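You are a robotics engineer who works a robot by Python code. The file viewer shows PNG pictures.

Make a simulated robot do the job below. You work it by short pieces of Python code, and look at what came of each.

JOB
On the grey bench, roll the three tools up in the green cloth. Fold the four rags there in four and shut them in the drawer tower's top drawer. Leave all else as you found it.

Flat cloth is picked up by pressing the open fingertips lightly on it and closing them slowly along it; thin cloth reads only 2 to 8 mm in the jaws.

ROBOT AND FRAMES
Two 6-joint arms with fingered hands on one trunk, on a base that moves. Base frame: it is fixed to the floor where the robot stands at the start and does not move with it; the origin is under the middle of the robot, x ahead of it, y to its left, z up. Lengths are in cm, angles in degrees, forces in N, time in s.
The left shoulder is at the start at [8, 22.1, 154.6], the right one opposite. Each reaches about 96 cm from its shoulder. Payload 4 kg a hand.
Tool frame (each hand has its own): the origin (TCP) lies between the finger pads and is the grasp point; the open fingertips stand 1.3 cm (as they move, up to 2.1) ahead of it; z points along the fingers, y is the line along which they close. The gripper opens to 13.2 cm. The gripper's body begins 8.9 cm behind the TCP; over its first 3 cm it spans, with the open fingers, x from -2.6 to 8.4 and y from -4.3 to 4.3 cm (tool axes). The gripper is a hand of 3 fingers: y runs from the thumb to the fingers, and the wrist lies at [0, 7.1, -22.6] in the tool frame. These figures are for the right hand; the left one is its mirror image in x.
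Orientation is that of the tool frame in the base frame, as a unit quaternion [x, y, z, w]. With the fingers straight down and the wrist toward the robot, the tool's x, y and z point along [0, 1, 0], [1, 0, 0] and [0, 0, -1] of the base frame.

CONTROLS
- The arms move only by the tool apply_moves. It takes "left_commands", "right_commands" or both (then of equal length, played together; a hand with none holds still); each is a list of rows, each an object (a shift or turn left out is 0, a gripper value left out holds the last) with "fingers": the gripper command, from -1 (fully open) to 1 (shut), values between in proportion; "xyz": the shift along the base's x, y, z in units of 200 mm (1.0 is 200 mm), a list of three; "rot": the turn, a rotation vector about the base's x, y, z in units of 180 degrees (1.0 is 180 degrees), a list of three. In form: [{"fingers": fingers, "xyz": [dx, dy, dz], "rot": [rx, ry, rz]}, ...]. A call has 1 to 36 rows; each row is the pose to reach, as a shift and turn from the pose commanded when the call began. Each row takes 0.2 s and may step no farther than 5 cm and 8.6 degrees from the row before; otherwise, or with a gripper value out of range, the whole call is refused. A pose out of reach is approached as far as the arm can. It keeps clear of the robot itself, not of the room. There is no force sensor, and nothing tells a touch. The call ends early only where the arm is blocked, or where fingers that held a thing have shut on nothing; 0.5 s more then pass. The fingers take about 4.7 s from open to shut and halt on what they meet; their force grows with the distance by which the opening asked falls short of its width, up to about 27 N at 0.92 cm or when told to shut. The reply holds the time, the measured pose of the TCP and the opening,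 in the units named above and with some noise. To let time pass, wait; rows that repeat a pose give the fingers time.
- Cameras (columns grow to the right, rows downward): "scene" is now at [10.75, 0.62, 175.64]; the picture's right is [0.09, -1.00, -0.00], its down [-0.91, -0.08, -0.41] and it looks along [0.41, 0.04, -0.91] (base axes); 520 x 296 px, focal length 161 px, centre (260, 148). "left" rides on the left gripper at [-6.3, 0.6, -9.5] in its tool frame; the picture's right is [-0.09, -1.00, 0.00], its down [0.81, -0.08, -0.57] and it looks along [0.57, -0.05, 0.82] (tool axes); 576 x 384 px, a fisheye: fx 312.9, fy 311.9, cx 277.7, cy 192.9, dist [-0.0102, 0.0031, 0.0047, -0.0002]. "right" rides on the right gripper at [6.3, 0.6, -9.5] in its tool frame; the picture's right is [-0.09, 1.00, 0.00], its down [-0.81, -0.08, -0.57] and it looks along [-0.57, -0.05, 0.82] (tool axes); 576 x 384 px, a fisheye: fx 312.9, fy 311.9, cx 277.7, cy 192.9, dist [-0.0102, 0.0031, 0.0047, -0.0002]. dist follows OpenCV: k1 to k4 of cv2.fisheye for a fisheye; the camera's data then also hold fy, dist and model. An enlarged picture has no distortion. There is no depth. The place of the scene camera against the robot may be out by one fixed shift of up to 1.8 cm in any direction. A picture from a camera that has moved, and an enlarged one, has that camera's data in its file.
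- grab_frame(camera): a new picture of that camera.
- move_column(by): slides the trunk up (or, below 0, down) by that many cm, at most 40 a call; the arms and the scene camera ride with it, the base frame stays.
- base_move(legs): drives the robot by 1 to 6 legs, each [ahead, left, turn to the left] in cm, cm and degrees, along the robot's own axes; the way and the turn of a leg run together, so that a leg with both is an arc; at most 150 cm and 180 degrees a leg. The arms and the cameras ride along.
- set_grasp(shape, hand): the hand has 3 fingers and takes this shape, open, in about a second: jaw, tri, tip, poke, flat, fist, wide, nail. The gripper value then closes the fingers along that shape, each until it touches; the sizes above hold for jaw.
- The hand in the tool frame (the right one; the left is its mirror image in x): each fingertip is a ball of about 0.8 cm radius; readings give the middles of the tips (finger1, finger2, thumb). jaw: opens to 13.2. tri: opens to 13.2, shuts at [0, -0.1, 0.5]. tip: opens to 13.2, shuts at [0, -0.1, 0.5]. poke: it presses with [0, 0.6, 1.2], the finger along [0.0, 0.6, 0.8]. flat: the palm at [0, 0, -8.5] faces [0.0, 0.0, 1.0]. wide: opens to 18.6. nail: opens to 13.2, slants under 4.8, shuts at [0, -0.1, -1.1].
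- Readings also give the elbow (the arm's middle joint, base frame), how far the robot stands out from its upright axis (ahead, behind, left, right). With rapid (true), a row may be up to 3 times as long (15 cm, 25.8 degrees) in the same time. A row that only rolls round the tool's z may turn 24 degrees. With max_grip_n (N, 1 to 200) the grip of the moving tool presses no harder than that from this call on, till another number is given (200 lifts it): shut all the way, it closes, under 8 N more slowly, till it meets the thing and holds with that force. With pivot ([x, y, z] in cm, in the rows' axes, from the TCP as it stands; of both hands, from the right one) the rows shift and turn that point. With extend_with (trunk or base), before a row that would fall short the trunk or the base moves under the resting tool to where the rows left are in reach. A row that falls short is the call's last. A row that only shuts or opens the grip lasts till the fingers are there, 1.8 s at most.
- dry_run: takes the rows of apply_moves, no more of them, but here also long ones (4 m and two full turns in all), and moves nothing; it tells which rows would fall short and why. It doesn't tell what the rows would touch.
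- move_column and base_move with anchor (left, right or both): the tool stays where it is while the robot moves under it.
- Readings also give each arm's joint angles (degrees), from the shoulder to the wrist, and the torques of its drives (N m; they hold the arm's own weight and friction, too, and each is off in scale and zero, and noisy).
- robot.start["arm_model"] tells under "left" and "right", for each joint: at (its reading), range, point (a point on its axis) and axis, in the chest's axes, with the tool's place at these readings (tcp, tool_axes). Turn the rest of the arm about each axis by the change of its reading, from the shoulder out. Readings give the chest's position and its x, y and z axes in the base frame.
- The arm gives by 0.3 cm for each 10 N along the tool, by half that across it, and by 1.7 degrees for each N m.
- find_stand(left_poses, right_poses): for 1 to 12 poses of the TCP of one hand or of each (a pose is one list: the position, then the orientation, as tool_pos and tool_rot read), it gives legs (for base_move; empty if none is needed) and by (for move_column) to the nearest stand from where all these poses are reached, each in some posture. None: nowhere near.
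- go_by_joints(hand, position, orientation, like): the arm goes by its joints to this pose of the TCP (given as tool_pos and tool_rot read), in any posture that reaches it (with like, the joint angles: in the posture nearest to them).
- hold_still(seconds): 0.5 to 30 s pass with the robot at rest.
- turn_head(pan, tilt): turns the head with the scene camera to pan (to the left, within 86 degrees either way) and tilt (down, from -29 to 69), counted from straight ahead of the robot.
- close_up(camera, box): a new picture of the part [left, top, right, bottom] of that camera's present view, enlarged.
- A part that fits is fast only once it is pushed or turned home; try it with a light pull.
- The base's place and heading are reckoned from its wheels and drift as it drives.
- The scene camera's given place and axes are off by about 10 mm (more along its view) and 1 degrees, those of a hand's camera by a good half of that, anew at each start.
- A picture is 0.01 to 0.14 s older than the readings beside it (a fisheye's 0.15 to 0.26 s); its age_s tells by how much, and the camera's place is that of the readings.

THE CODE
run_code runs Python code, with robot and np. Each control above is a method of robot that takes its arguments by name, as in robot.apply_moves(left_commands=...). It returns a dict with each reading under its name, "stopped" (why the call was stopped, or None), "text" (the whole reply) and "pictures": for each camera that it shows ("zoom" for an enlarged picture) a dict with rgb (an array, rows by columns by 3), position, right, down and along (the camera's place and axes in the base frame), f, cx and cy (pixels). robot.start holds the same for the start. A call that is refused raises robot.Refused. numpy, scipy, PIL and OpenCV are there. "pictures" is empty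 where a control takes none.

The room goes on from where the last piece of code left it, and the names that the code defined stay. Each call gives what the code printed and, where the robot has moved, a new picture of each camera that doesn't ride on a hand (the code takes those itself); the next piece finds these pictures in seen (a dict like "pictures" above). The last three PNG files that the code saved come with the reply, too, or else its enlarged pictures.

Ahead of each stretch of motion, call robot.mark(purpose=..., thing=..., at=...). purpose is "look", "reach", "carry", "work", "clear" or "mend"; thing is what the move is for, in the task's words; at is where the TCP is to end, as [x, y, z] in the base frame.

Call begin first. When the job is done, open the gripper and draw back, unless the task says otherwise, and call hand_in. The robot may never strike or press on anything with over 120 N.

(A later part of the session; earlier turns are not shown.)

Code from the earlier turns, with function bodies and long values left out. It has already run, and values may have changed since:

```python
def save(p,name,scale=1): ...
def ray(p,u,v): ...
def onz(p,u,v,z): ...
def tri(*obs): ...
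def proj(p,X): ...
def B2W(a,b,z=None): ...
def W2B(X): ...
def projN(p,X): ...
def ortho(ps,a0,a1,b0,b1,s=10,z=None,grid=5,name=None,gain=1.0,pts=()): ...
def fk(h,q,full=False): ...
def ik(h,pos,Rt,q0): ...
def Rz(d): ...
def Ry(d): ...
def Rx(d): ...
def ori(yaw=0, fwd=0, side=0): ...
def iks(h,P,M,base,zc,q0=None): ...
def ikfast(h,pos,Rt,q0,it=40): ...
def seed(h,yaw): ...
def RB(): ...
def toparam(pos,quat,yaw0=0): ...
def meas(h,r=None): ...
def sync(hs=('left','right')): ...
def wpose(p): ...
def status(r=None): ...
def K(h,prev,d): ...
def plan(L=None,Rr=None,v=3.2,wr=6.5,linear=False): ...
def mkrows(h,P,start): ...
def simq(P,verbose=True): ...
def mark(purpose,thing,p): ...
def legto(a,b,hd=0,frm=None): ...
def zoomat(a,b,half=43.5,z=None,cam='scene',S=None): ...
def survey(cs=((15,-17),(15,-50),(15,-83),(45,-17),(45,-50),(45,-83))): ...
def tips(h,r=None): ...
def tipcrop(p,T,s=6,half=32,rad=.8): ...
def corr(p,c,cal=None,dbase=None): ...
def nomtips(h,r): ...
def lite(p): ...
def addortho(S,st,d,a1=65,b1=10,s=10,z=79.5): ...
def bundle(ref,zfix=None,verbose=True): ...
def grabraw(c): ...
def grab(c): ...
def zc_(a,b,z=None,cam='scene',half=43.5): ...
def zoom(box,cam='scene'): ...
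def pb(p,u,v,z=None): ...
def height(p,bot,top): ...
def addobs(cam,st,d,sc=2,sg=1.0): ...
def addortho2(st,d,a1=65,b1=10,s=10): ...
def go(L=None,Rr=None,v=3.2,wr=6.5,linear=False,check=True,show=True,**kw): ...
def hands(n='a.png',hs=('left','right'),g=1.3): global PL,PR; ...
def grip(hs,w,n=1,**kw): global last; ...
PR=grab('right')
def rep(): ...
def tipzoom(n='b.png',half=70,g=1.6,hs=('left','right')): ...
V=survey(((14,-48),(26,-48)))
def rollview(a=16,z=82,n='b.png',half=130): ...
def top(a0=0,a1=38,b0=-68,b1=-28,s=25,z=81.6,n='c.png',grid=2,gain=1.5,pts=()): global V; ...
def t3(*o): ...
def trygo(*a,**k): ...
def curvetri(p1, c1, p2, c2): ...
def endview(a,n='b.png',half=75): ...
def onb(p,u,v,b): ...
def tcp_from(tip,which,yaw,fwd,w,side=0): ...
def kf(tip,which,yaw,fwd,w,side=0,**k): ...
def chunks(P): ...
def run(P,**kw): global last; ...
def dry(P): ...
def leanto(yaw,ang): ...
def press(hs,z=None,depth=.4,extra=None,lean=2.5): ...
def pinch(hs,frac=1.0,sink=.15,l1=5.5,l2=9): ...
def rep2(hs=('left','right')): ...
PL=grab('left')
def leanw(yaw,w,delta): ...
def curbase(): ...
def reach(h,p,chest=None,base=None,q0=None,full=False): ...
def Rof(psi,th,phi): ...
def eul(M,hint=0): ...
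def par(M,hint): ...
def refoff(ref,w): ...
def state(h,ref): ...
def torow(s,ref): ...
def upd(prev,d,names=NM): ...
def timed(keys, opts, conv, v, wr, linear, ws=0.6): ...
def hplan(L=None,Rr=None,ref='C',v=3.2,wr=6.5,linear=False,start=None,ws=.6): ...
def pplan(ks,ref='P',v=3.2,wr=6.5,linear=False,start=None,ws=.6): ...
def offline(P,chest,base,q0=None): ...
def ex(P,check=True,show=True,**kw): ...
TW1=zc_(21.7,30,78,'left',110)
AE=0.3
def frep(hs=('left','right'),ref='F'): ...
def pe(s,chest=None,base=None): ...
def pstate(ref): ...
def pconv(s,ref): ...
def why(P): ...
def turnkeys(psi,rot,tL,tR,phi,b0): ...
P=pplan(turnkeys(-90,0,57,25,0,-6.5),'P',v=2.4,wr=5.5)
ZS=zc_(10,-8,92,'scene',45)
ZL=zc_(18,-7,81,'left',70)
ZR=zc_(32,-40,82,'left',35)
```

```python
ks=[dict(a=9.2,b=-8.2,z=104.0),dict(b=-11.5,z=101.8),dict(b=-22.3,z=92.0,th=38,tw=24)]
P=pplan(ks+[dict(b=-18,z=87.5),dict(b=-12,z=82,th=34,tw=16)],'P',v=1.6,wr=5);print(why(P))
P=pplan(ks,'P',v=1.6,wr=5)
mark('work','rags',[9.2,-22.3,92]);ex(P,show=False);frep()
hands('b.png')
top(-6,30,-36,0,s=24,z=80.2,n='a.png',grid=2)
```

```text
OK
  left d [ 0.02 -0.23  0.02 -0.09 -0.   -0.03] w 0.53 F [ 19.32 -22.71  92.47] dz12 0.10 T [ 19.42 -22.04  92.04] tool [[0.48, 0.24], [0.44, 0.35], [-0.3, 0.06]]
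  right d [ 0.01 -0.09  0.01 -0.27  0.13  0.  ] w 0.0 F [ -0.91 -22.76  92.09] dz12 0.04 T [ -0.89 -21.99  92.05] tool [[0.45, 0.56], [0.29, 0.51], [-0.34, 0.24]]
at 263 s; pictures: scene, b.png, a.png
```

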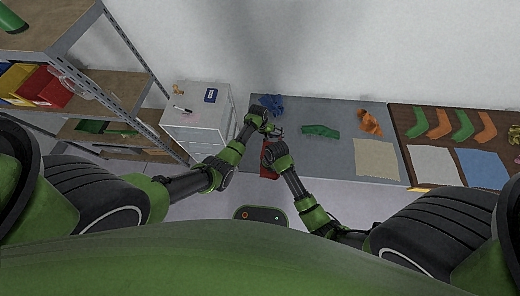

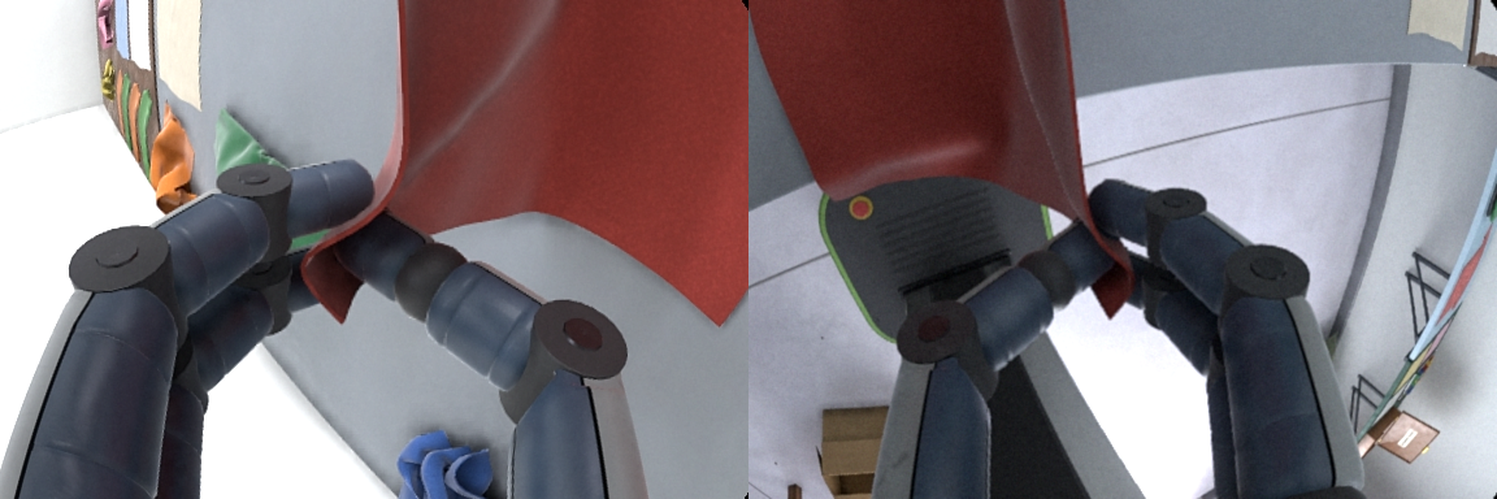

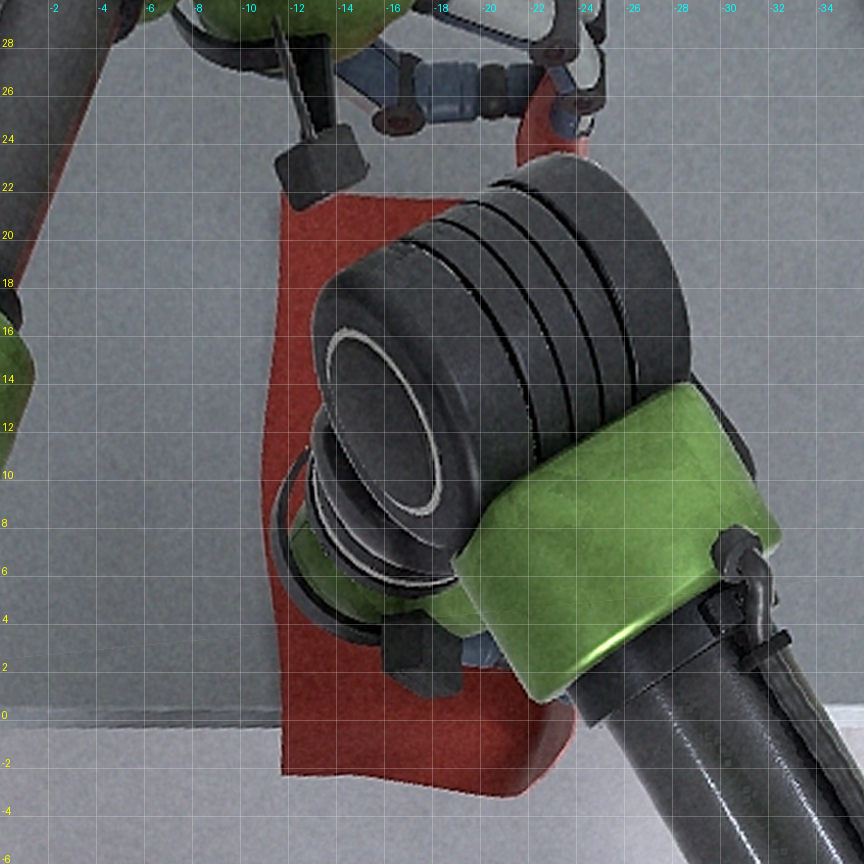

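```python
ks=[dict(b=-20.0,z=89.0),dict(a=9.3,b=-15.6,z=84.0,th=34,tw=16),dict(a=9.35,b=-12.9,z=82.0,th=33,tw=13,d=20.4)]
P=pplan(ks,'P',v=1.4,wr=5);print(why(P))
mark('work','rags',[9.35,-12.9,82]);ex(P,show=False);frep()
hands('b.png')
top(-6,30,-36,0,s=24,z=80.2,n='a.png',grid=2)
```

```text
OK
  left d [ 0.02 -0.17  0.01 -0.29  0.15 -0.17] w 0.52 F [ 19.52 -13.33  82.43] dz12 0.10 T [ 19.56 -12.44  82.24] tool [[0.48, 0.24], [0.44, 0.35], [-0.34, -0.13]]
  right d [-0.07 -0.08  0.07  0.01 -0.08  0.32] w 0.0 F [ -0.88 -13.35  82.15] dz12 0.02 T [ -0.87 -12.58  82.1 ] tool [[0.45, 0.56], [0.29, 0.51], [-0.34, 0.24]]
at 266 s; pictures: scene, b.png, a.png
```

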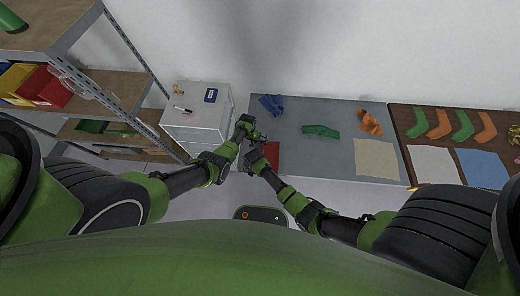

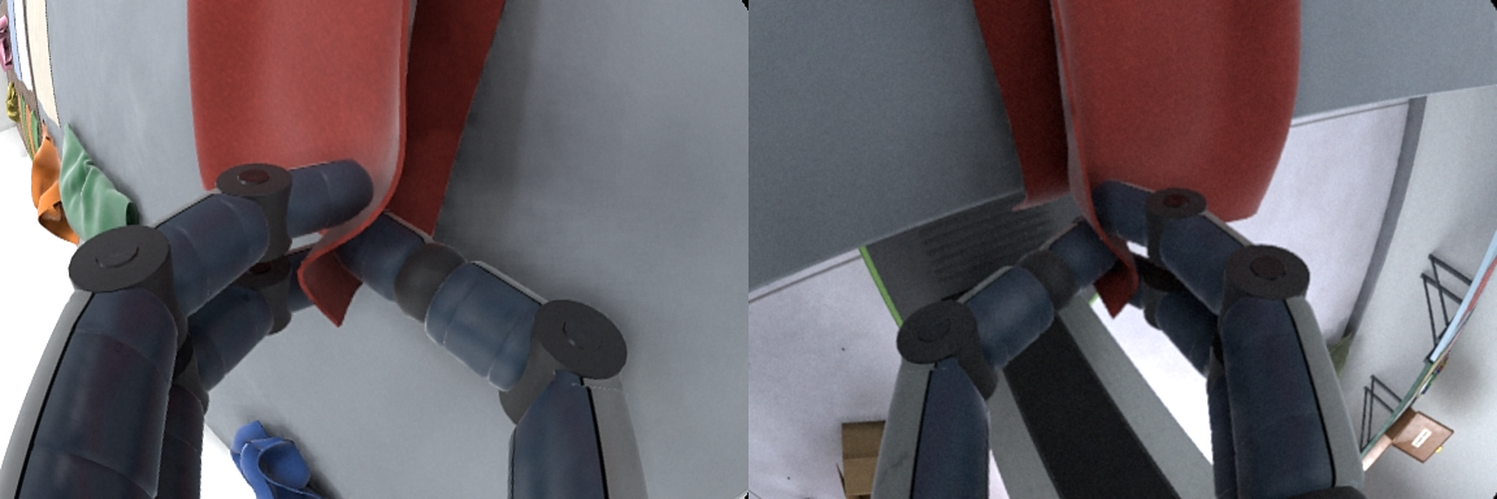

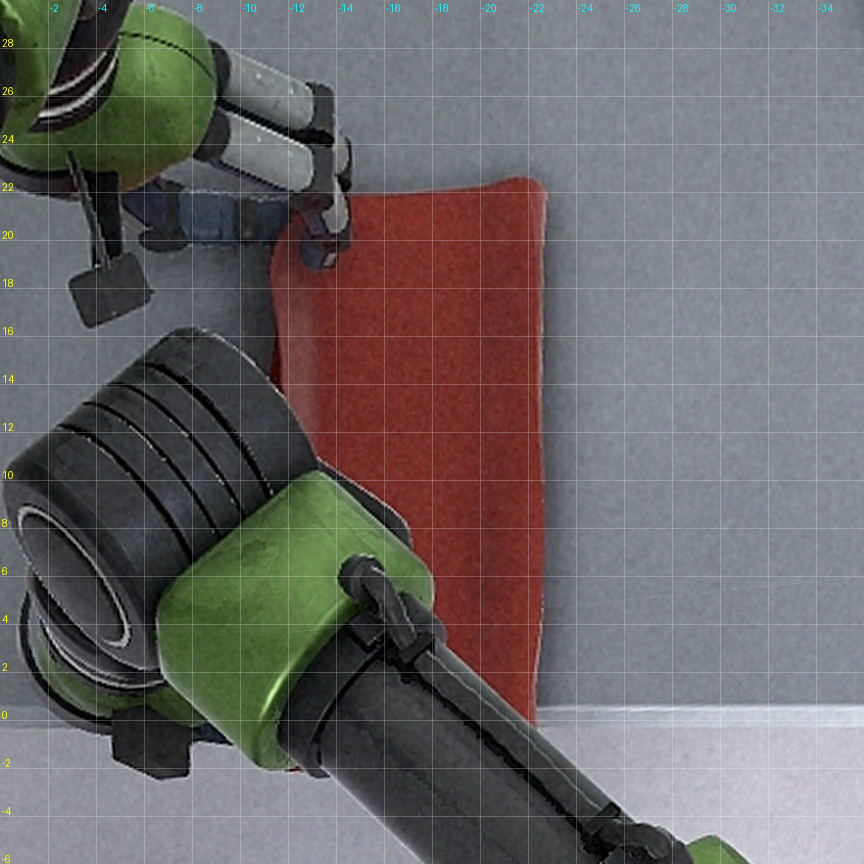

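```python
print('lower hem L',[pb(PL,u/1.3,v/1.3,80.25).round(2) for u,v in [(433,232),(465,130),(505,5)]])
print('lower hem R',[pb(PR,(u-749)/1.3,v/1.3,80.25).round(2) for u,v in [(1024,185),(1000,90),(975,5)]])
ZS=zc_(19,-13,82,'scene',12);save(ZS['rgb'],'a.png',1.7)
print('top hem',t3((PL,398/1.3,165/1.3),(V[0],*proj(V[0],B2W(18,-11.25,80.2)))))
for u,v in [(405,60),(404,130),(398,170),(375,212),(330,245),(300,265),(338,325)]:
    print([pb(PL,u/1.3,v/1.3,z).round(1).tolist() for z in (82.5,83.5)])
```

```text
lower hem L [array([ 19.82, -11.81,  80.25]), array([ 16.66, -11.51,  80.25]), array([ 13.44, -11.09,  80.25])]
lower hem R [array([  0.89, -11.04,  80.25]), array([  4.01, -10.89,  80.25]), array([  6.59, -10.61,  80.25])]
top hem (array([ 16.65, -11.36,  83.29]), [0.12, 0.12])
[[14.9, -12.1, 82.5], [14.8, -11.4, 83.5]]
[[16.4, -11.9, 82.5], [16.0, -11.2, 83.5]]
[[17.3, -11.9, 82.5], [16.8, -11.2, 83.5]]
[[18.5, -12.3, 82.5], [17.8, -11.6, 83.5]]
[[20.1, -13.7, 82.5], [19.2, -12.8, 83.5]]
[[21.5, -14.8, 82.5], [20.4, -13.8, 83.5]]
[[22.9, -13.2, 82.5], [21.6, -12.3, 83.5]]
at 266 s; pictures: a.png
```

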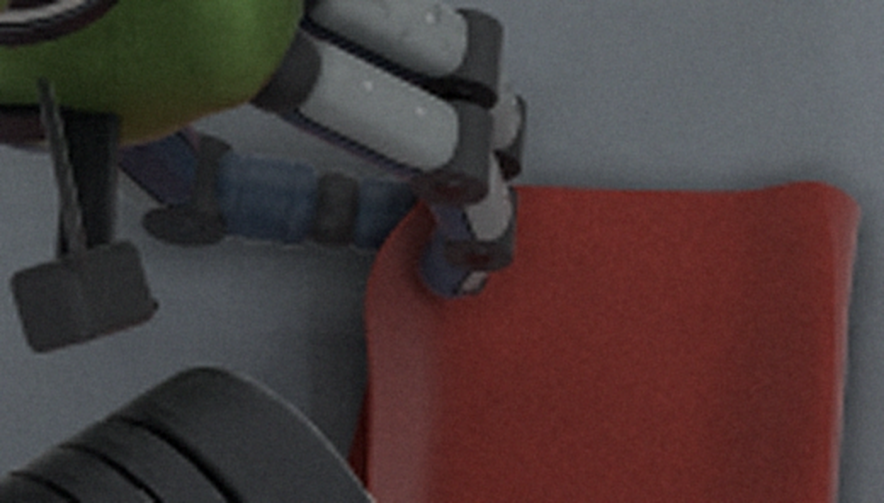

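```python
print(state('left','T'),state('right','T'))
L=[dict(z=81.7,w=2.6,n=4),dict(db=3.2,z=81.5,w=3.2,v=1.0),dict(db=2.5,z=87,w=4),dict(a=8,b=-6,z=92,psi=-40,th=55,phi=-12,w=5),dict(a=-5,b=-10.5,z=84,psi=0,th=60,phi=-30,w=6)]
Rr=[dict(z=81.6,w=2.6,n=4),dict(db=3.2,z=81.4,w=3.2),dict(db=0,da=-2.5,z=86,w=4),dict(a=-6,b=-20,z=88,psi=-40,th=48,phi=8,w=5),dict(a=-5,b=-23,z=84,psi=0,th=60,phi=30,w=6)]
P=hplan(L,Rr,'T');print(len(P['left']),why(P));simq(P)
```

```text
[ 19.55 -12.17  81.47 -90.    39.5   -0.     0.  ] [ -0.85 -12.07  81.64 -90.    26.5    0.     0.  ]
30 OK
left rows 30 ik err 0.02 min [-30. -33.  48.  -1. -94. -81.] max [ -4.  23. 111.  19. -47.  -2.] end [-30. -33. 103.  16. -47.  -2.]
right rows 30 ik err 0.02 min [-57. -37.  77. -11. -89. -28.] max [ -8.   5. 113.  25. -48. 138.] end [ -8. -35. 104.  25. -53. -28.]
at 266 s; pictures: scene
```

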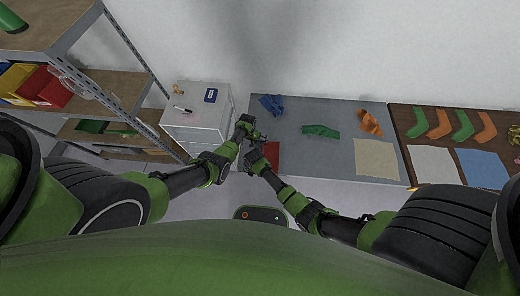

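```python
L[0]['z']=81.45;L[1]['z']=81.4;Rr[0]['z']=81.5;Rr[1]['z']=81.35
mark('clear','rags',[-3,-16.8,87])
P=hplan(L,Rr,'T');ex(P,show=False);frep()
hands('b.png')
top(-6,30,-36,0,s=24,z=80.2,n='a.png',grid=2)
```

```text
left d [ 0.07 -0.15 -0.03  0.11 -0.    0.04] w 5.92 F [ -1.05 -10.7   90.52] dz12 0.52 T [ -4.94 -10.65  83.98] tool [[3.68, 0.53], [3.74, 0.47], [-3.89, 0.39]]
  right d [-0.01 -0.09  0.05 -0.2   0.12 -0.14] w 6.01 F [ -1.16 -23.03  90.66] dz12 0.60 T [ -5.02 -23.06  84.1 ] tool [[3.75, 0.45], [3.76, 0.47], [-3.86, 0.39]]
at 273 s; pictures: scene, b.png, a.png
```

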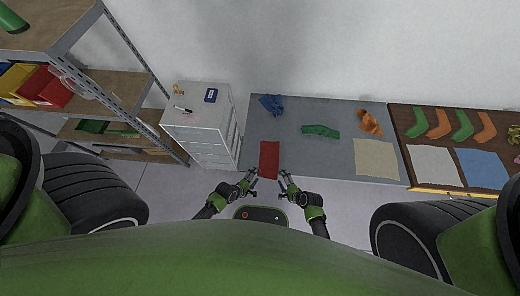

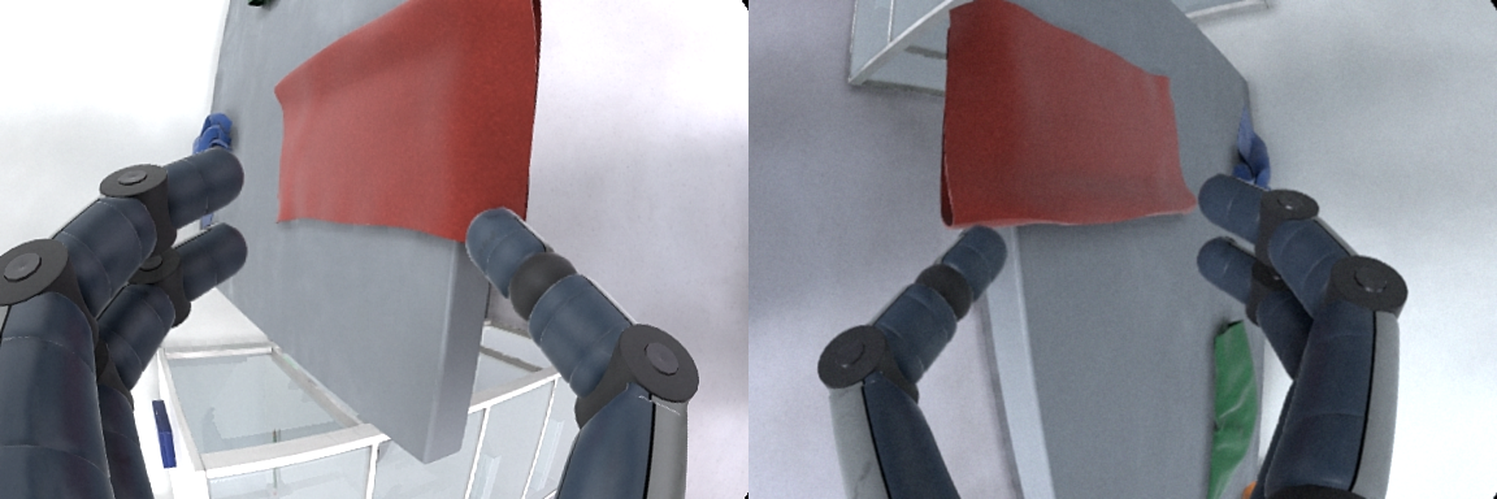

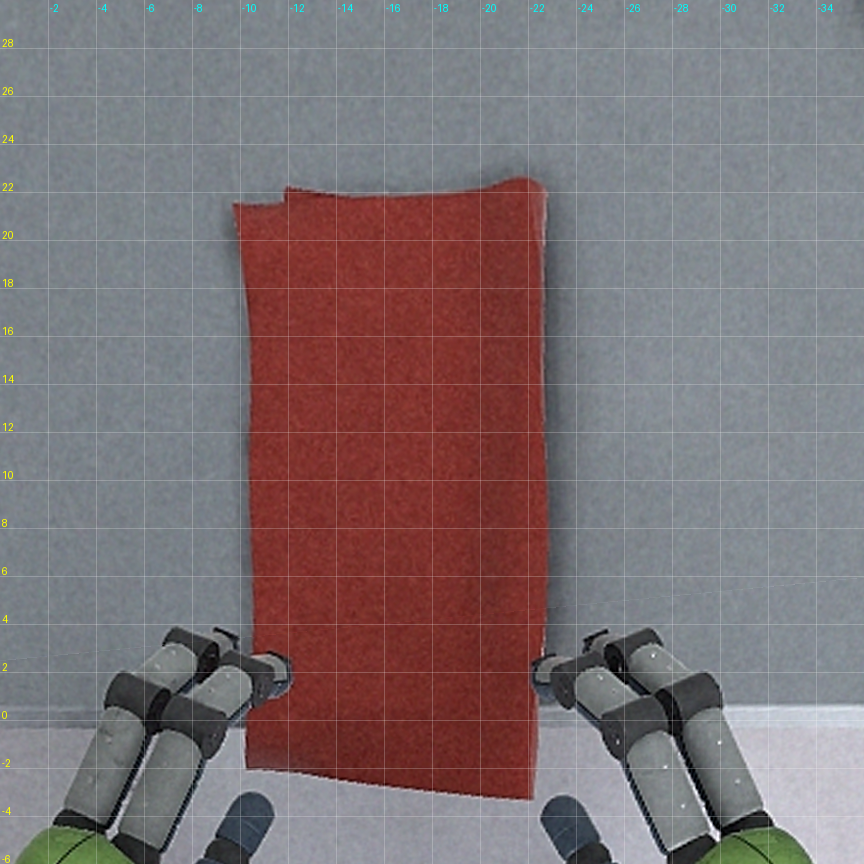

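```python
S=V[0]
def sray(a,b,z=80.2): return (S,*proj(S,B2W(a,b,z)))
print(t3((PR,(950-749)/1.3,14/1.3),sray(-2.0,-10.25)), t3((PR,(952-749)/1.3,226/1.3),sray(-3.25,-22.15)))
Z1=zc_(-1.5,-13,79,'left',80);Z2=zc_(-1.5,-17,79,'right',100);save(np.hstack([Z1['rgb'],Z2['rgb']]),'b.png',1.3)
def scoop(bl,br,phi,ae=None,zlow=75.6,adv=.5):
    ae=AE if ae is None else ae
    base=[dict(a=ae-4.6,z=zlow+.6,w=6,th=62),dict(a=ae-1.6,z=zlow,w=5),dict(a=ae-1.0,z=zlow+1.4,w=4.0),dict(a=ae-.98,z=79.9,w=2.6),dict(a=ae-.6,z=80.8,w=2.1),dict(a=ae-.3+adv,z=81.1,w=1.6),dict(w=0,n=4)]
    return [dict(k,b=bl,phi=-phi) for k in base],[dict(k,b=br,phi=phi) for k in base]
for phi in (28,32,36):
    L,Rr=scoop(-13.0,-20.6,phi);P=hplan(L,Rr,'T',v=1.8);print(phi,len(P['left']),why(P))
```

```text
(array([ -1.19, -10.11,  77.23]), [0.02, 0.02]) (array([ -3.14, -22.1 ,  79.69]), [0.09, 0.09])
28 18 OK
32 18 OK
36 18 OK
at 273 s; pictures: scene, b.png
```

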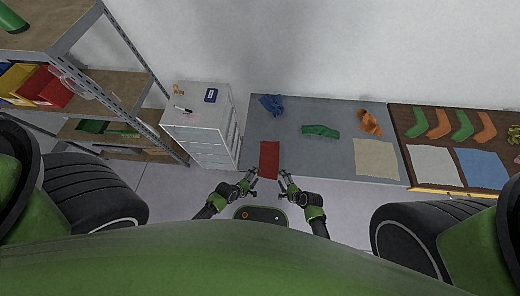

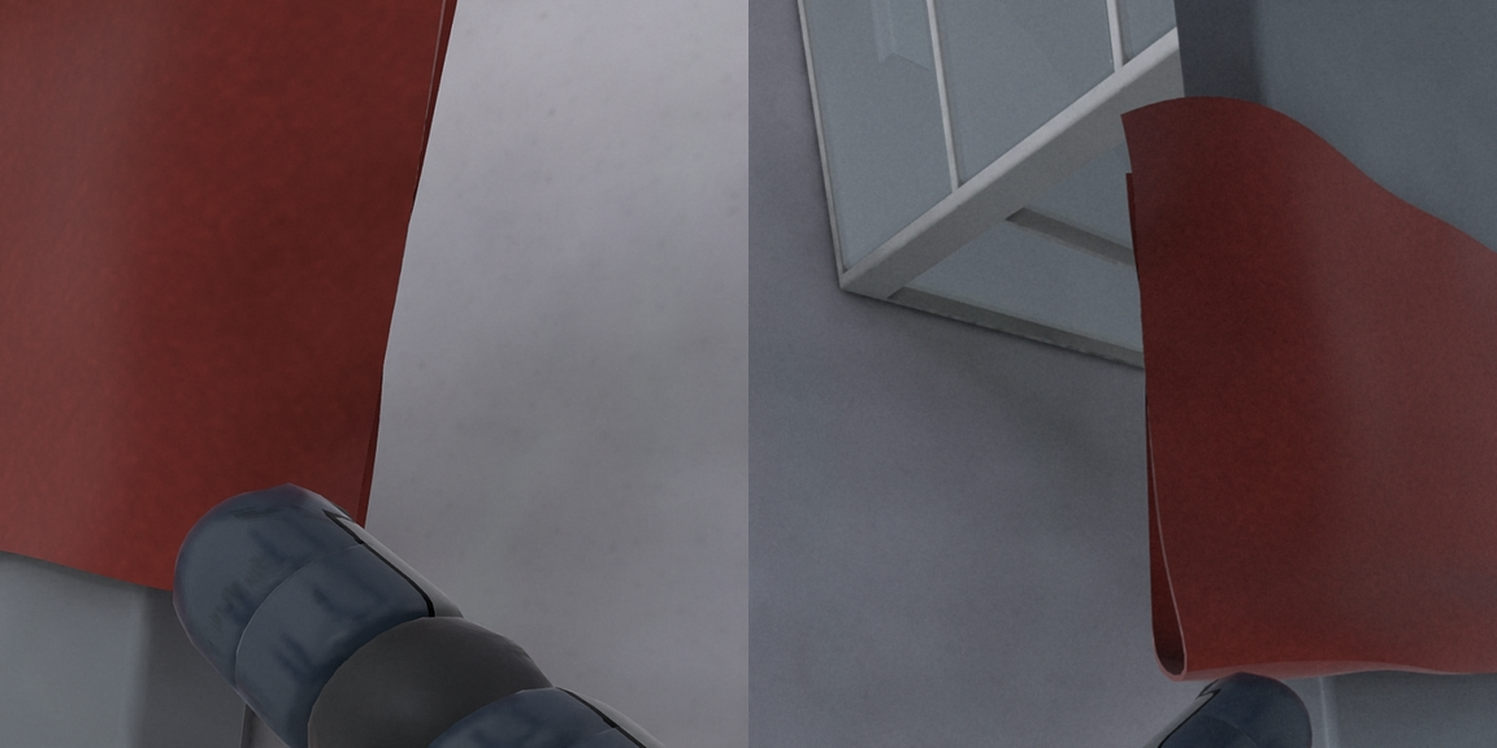

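```python
def scoop(bl,br,phi,ae=None,zlow=75.6):
    ae=AE if ae is None else ae
    base=[dict(a=ae-4.9,z=zlow+1.6,w=6,th=62,v=2.6),dict(a=ae-2.2,z=zlow,w=5.2),dict(a=ae-.92,z=zlow+1.1,w=4.4),dict(a=ae-1.25,z=78.2,w=3.6),dict(a=ae-1.6,z=79.7,w=2.6),dict(a=ae-1.3,z=80.5,w=1.7),dict(w=0,n=4)]
    return [dict(k,b=bl,phi=-phi) for k in base],[dict(k,b=br,phi=phi) for k in base]
L,Rr=scoop(-13.0,-20.6,29);P=hplan(L,Rr,'T',v=1.3);print(len(P['left']))
mark('reach','rags',[-.9,-16.8,81.4]);ex(P,show=False);frep()
hands('b.png')
top(-6,30,-36,0,s=24,z=80.2,n='a.png',grid=2)
```

```text
18
  left d [ 0.1  -0.14  0.02  0.27  0.38  0.22] w 0.0 F [  0.06 -13.3   81.82] dz12 0.69 T [ -0.75 -13.21  80.36] tool [[0.79, 0.72], [0.6, 0.65], [-0.98, 0.61]]
  right d [ 0.01 -0.05  0.02  0.18  0.08  0.33] w 0.9 F [ -0.34 -20.7   82.01] dz12 0.63 T [ -1.12 -20.83  80.96] tool [[0.75, 0.23], [0.69, 0.3], [-0.58, 0.03]]
at 278 s; pictures: scene, b.png, a.png
```

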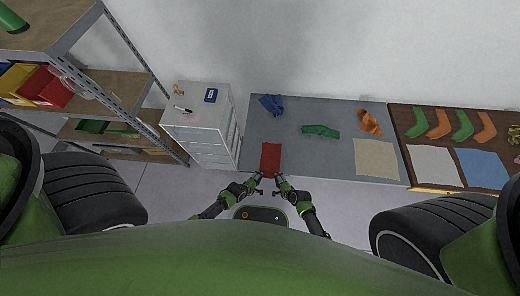

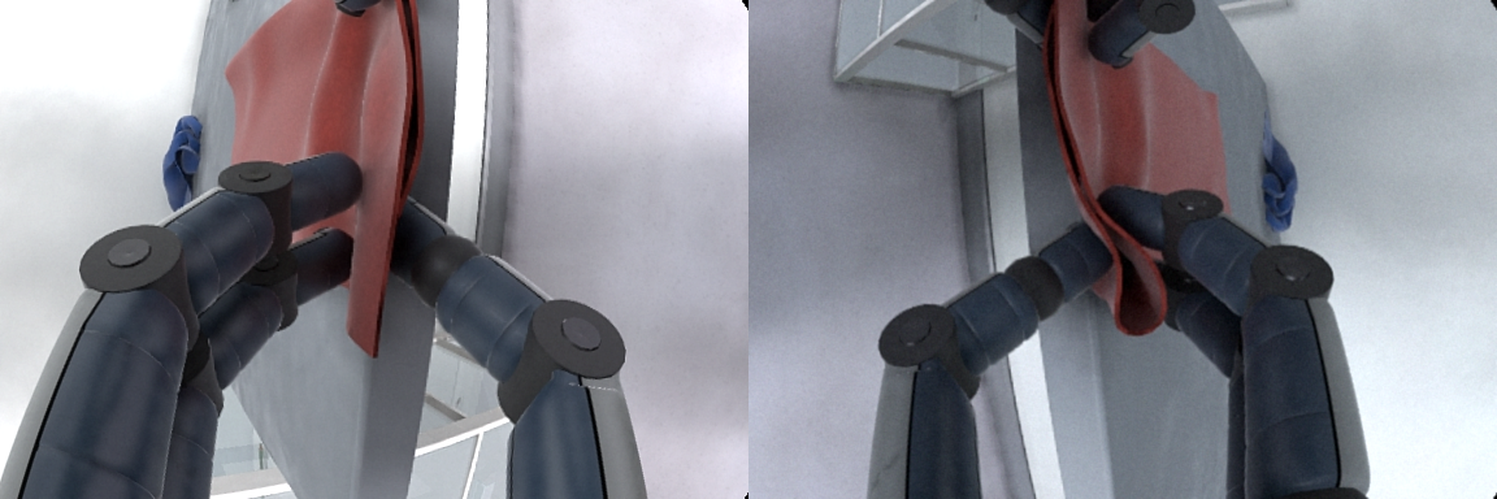

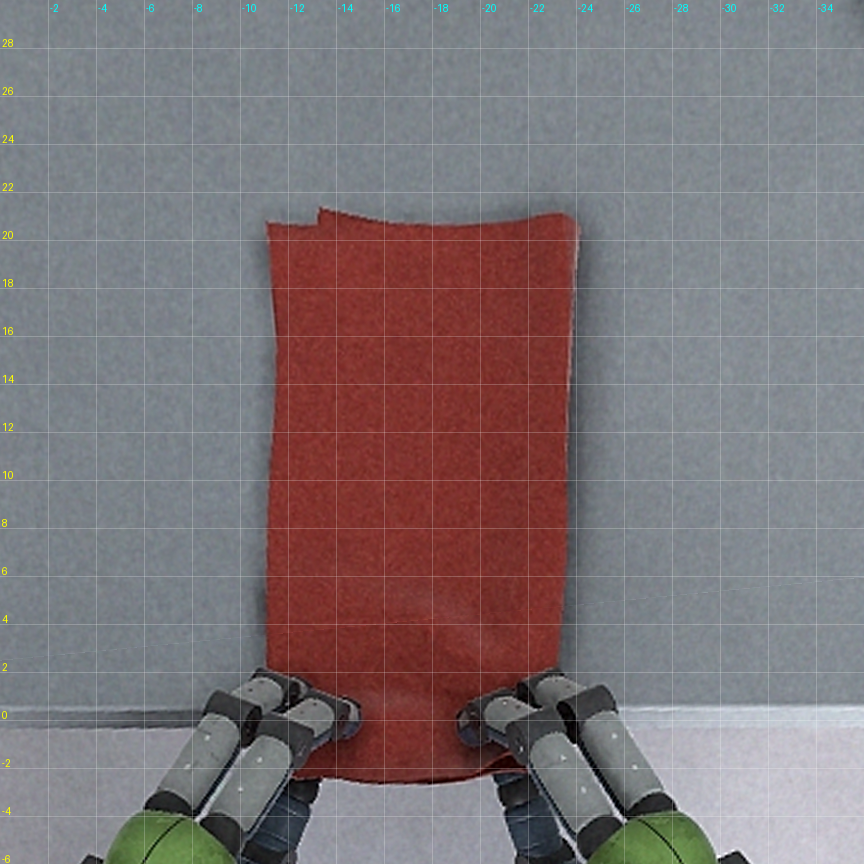

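```python
grip(['left'],0,n=2);frep()
Z1=zc_(-.5,-13.2,81.2,'left',60);Z2=zc_(-.5,-14,81.2,'right',70);save(np.hstack([Z1['rgb'],Z2['rgb']]),'b.png',1.3)
```

```text
[('left', 0.0, [[-1.25, 0.49, 0.56], [1.27, 0.62, 0.62], [0.0, -0.84, 0.5]])] None
  left d [ 0.12 -0.19  0.03  0.04  0.21 -0.01] w 0.0 F [ -0.04 -13.27  81.74] dz12 0.48 T [ -0.77 -13.24  80.54] tool [[0.49, 0.56], [0.62, 0.62], [-0.84, 0.5]]
  right d [ 0.02 -0.02  0.01  0.16 -0.01  0.38] w 0.9 F [ -0.33 -20.67  82.  ] dz12 0.63 T [ -1.11 -20.8   80.95] tool [[0.75, 0.23], [0.69, 0.3], [-0.58, 0.03]]
at 279 s; pictures: scene, b.png
```

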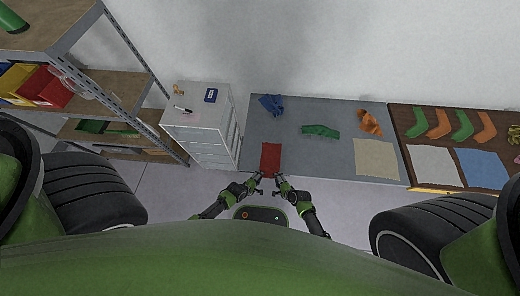

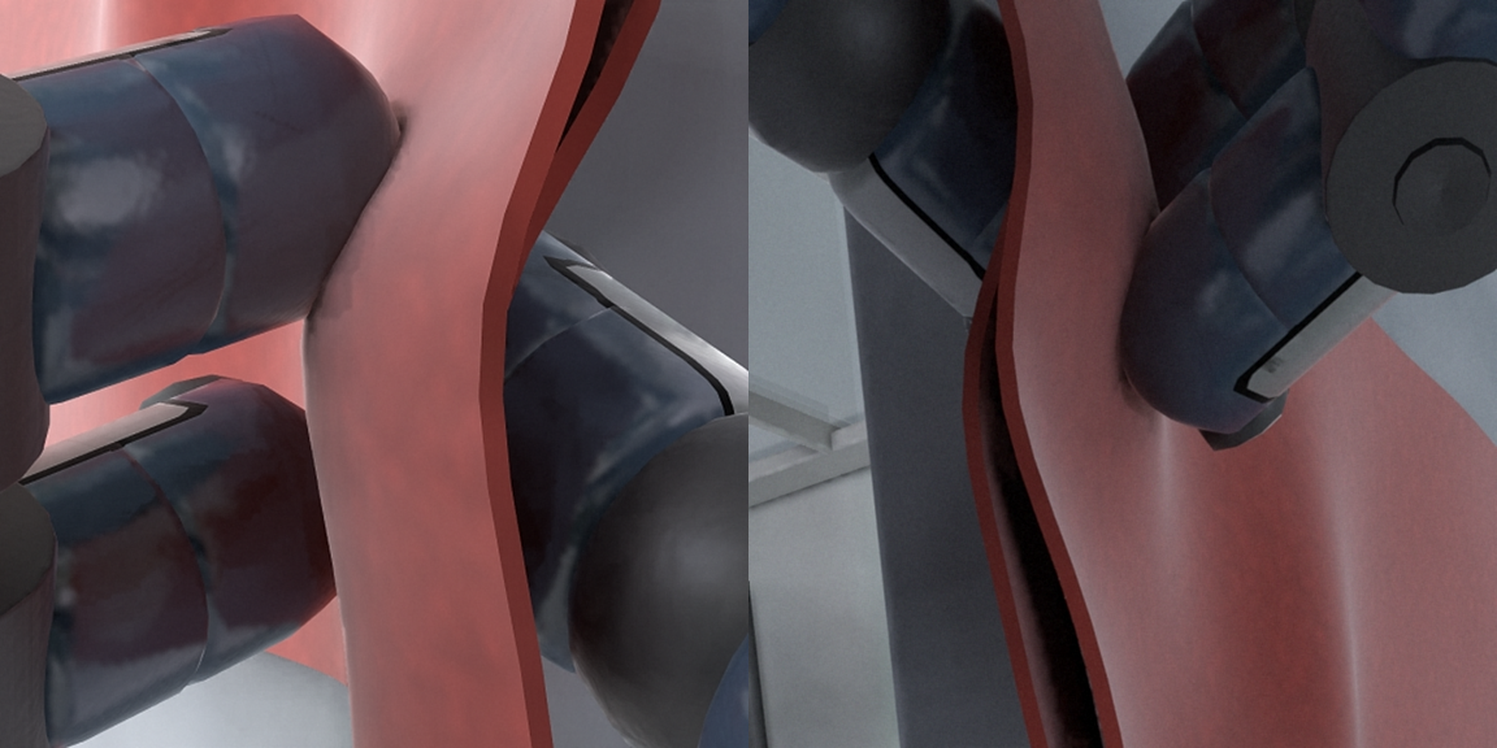

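```python
print(pstate('P'))
k1=[dict(a=-3.2,z=83.2,th=56,b=-17.0),dict(a=-8.2,z=88.3,th=46,b=-17.3)]
k2=[dict(a=-4.8,z=90.5,th=40),dict(a=.8,z=89.3,th=28),dict(a=4.6,z=85.3,th=14),dict(a=5.5,z=82.6,th=6)]
P=pplan(k1+k2,'P',v=1.5,wr=5);print(why(P));simq(P)
mark('work','rags',[-8.2,-17.3,88.3])
P=pplan(k1,'P',v=1.4,wr=4);ex(P,show=False);frep()
hands('b.png')
top(-14,22,-36,0,s=24,z=80.3,n='a.png',grid=2)
```

```text
[ -0.54 -16.8   81.27  -0.    62.    29.     0.     7.55   0.     0.
   0.  ]
OK
left rows 21 ik err 0.00 min [ -44.  -33.   69.   14. -105.    3.] max [-15.   7. 113.  32. -39.  17.] end [ -15.    7.   69.   32. -105.    3.]
right rows 21 ik err 0.00 min [ -20.  -38.   71.   22. -110.  -19.] max [ -6.   5. 115.  27. -43.  -4.] end [  -6.    5.   71.   27. -110.   -5.]
  left d [ 0.07 -0.11 -0.    0.27  0.32  0.09] w 0.0 F [ -7.6  -13.71  88.6 ] dz12 0.76 T [ -8.68 -13.66  87.66] tool [[0.54, 0.66], [0.62, 0.62], [-0.84, 0.5]]
  right d [-0.    0.    0.04 -0.01  0.11  0.2 ] w 0.87 F [ -7.89 -21.16  88.94] dz12 0.77 T [ -8.87 -21.27  88.17] tool [[0.67, 0.28], [0.62, 0.2], [-0.58, 0.03]]
at 281 s; pictures: scene, b.png, a.png
```

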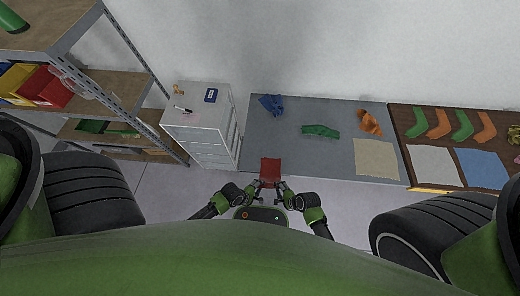

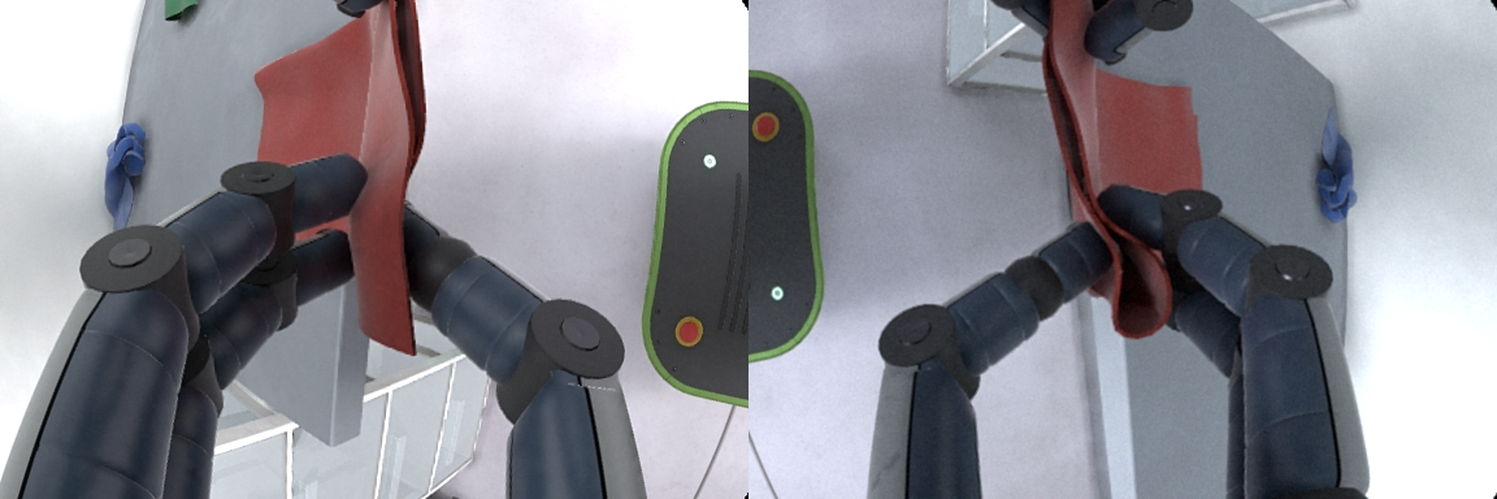

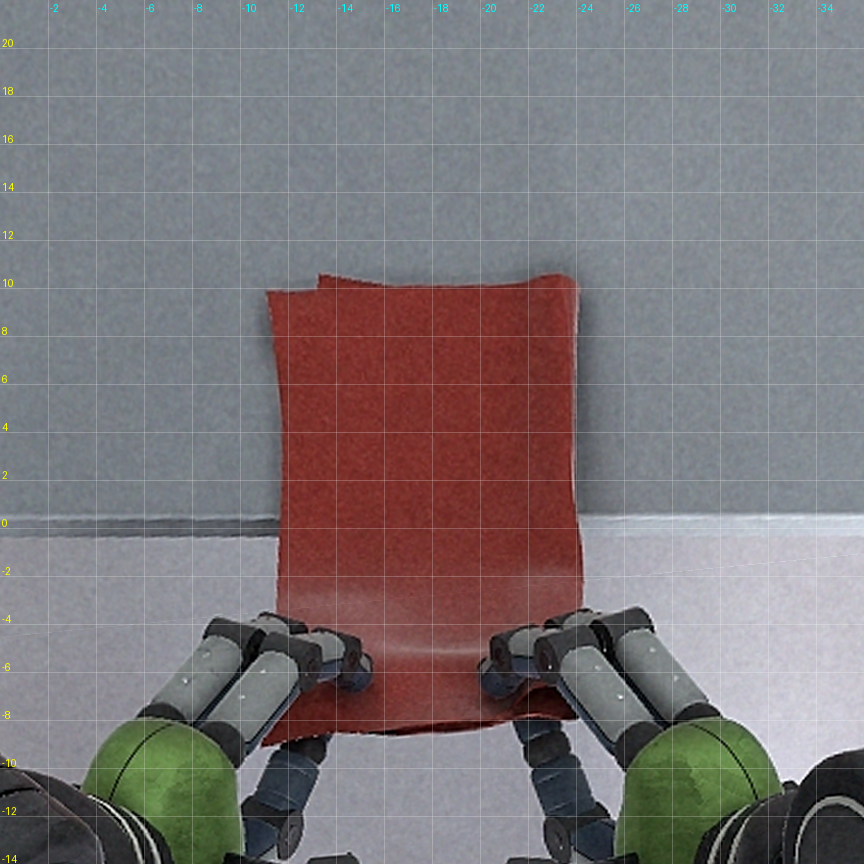

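```python
k2=[dict(a=-8.7,z=89.4,th=45),dict(a=-4.8,z=91.0,th=39),dict(a=.8,z=89.3,th=27,b=-17.5),dict(a=4.4,z=85.4,th=13),dict(a=5.3,z=82.7,th=5)]
P=pplan(k2,'P',v=1.5,wr=4.5)
mark('work','rags',[5.3,-17.5,82.7]);ex(P,show=False);frep()
hands('b.png')
top(-8,16,-32,-4,s=32,z=80.5,n='a.png',grid=2)
```

```text
left d [ 0.17 -0.21 -0.07 -0.04  0.17  0.08] w 0.0 F [  6.09 -14.07  82.49] dz12 1.20 T [  4.71 -13.91  82.61] tool [[0.54, 0.66], [0.66, 0.71], [-0.76, 0.39]]
  right d [ 0.07 -0.04 -0.07 -0.07 -0.07 -0.06] w 0.72 F [  6.01 -21.42  82.84] dz12 1.12 T [  4.9  -21.54  83.02] tool [[0.67, 0.28], [0.63, 0.24], [-0.44, -0.04]]
at 285 s; pictures: scene, b.png, a.png
```

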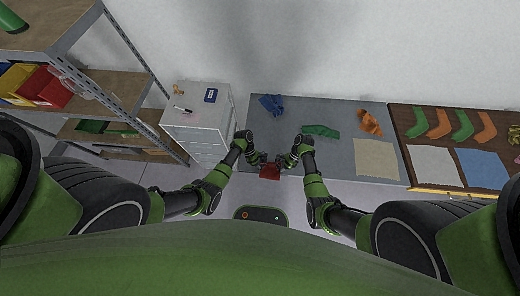

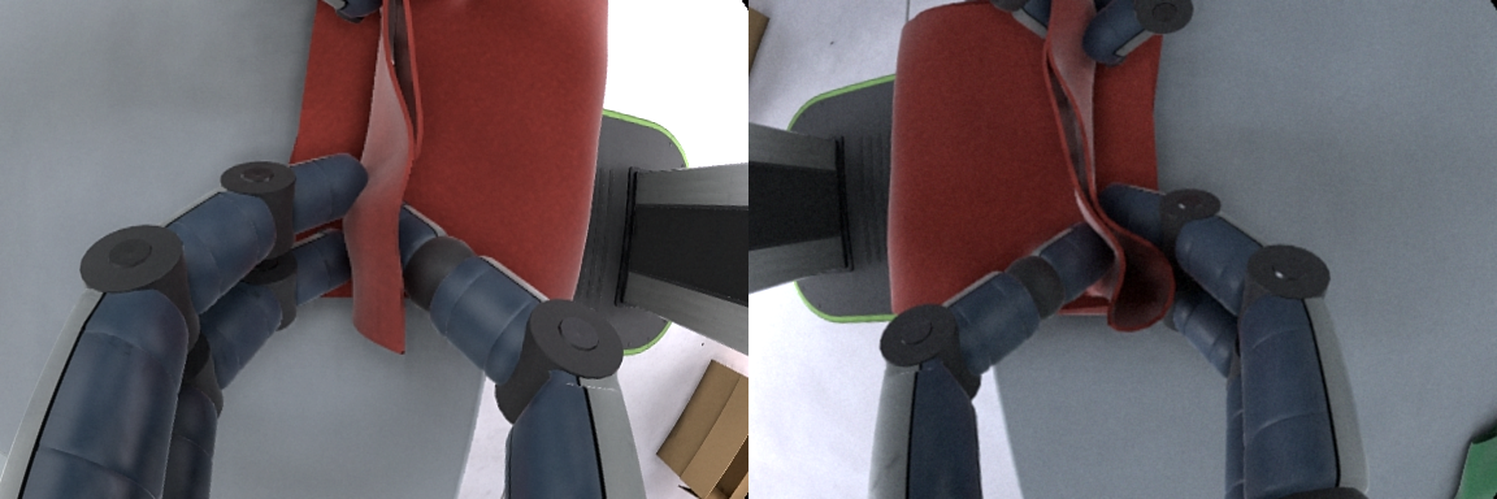

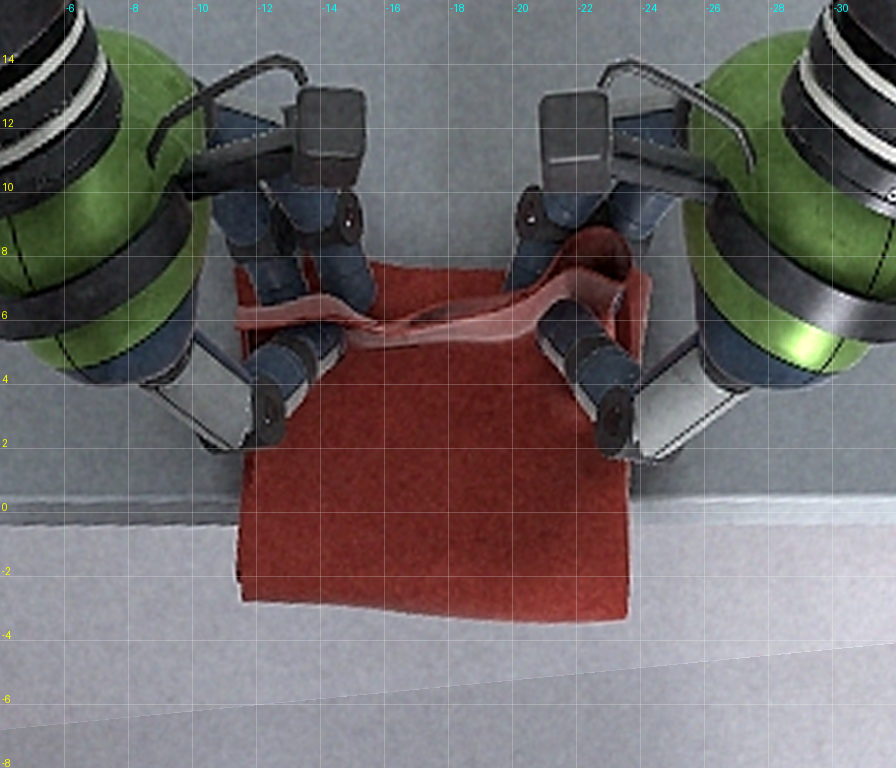

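```python
print(pstate('T'))
ks=[dict(w=2.6,a=4.2,z=82.2,th=8,n=4),dict(a=8.6,z=82.0,w=2.8,v=1.0),dict(a=9.6,z=86,th=22,d=11)]
P=pplan(ks,'T',v=2);mark('clear','rags',[10,-17.5,86]);ex(P,show=False)
hands('b.png')
top(-8,16,-32,-4,s=32,z=80.5,n='a.png',grid=2)
```

```text
[  4.4  -17.5   82.67  -0.     5.    29.     0.     7.6    0.     0.
   0.  ]
at 289 s; pictures: scene, b.png, a.png
```

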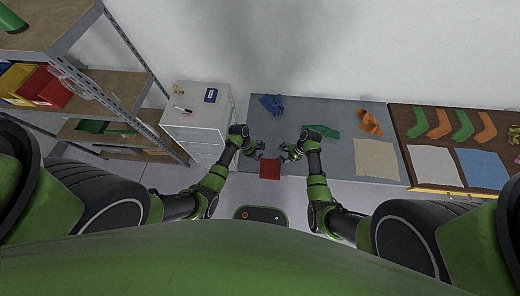

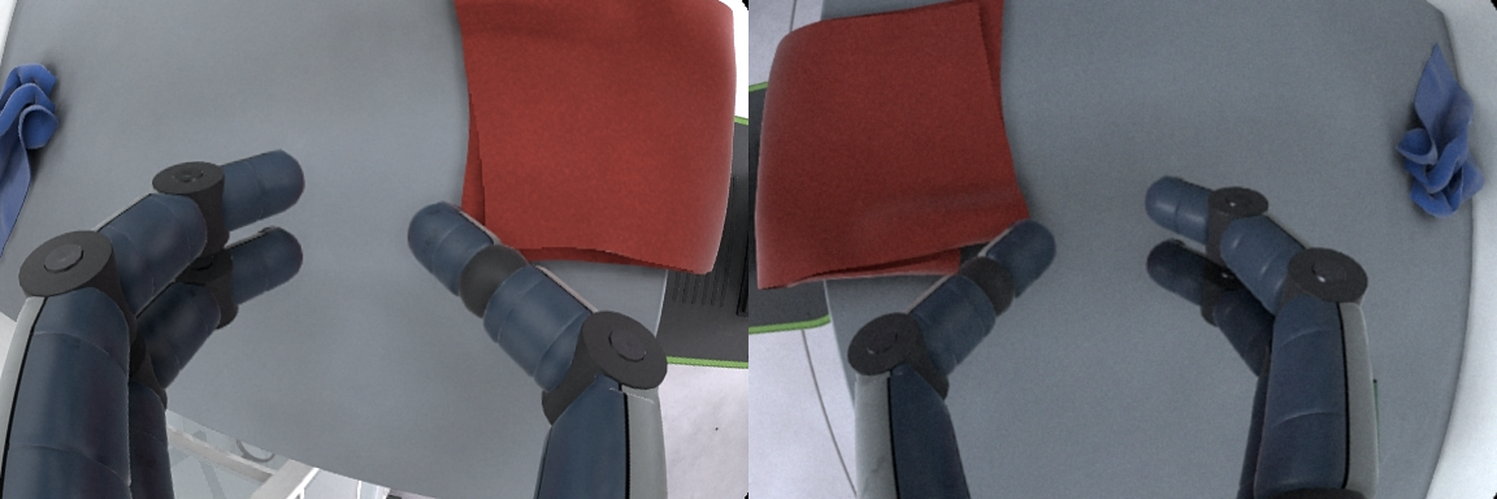

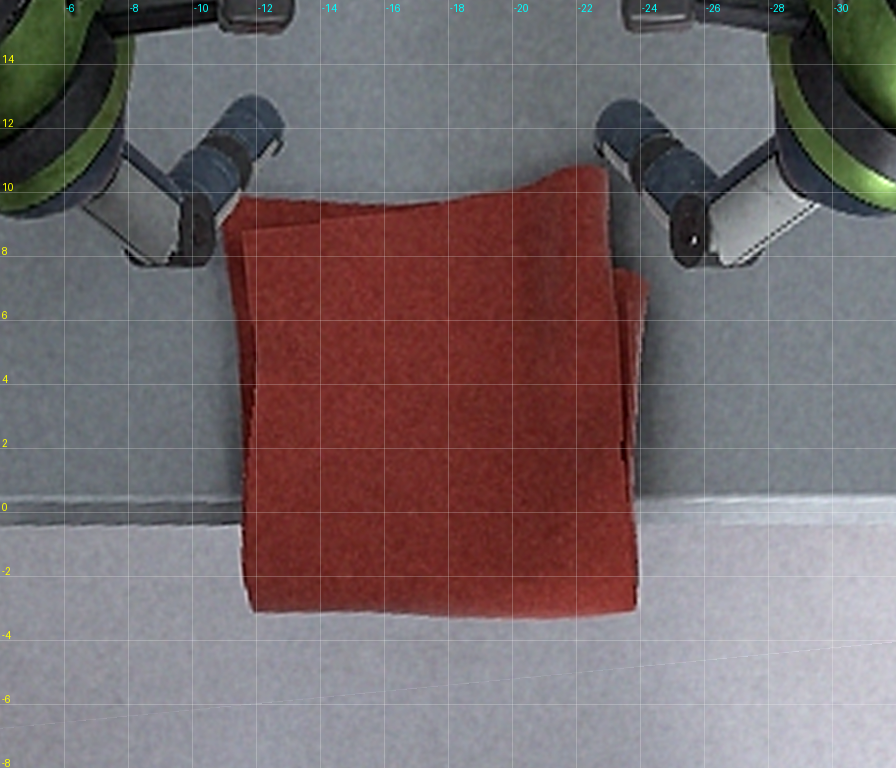

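```python
TS=zc_(21.7,36,80,'scene',36);im=np.clip((TS['rgb'].astype(float)-90)*2.2,0,255);save(im,'a.png',2.4)
im=np.clip((TW1['rgb'].astype(float)-90)*2.6,0,255);save(im[200:450,330:576],'b.png',4)
print(W2B(TW1['position']))
```

```text
[  3.87   6.49 105.95]
at 289 s; pictures: a.png, b.png
```

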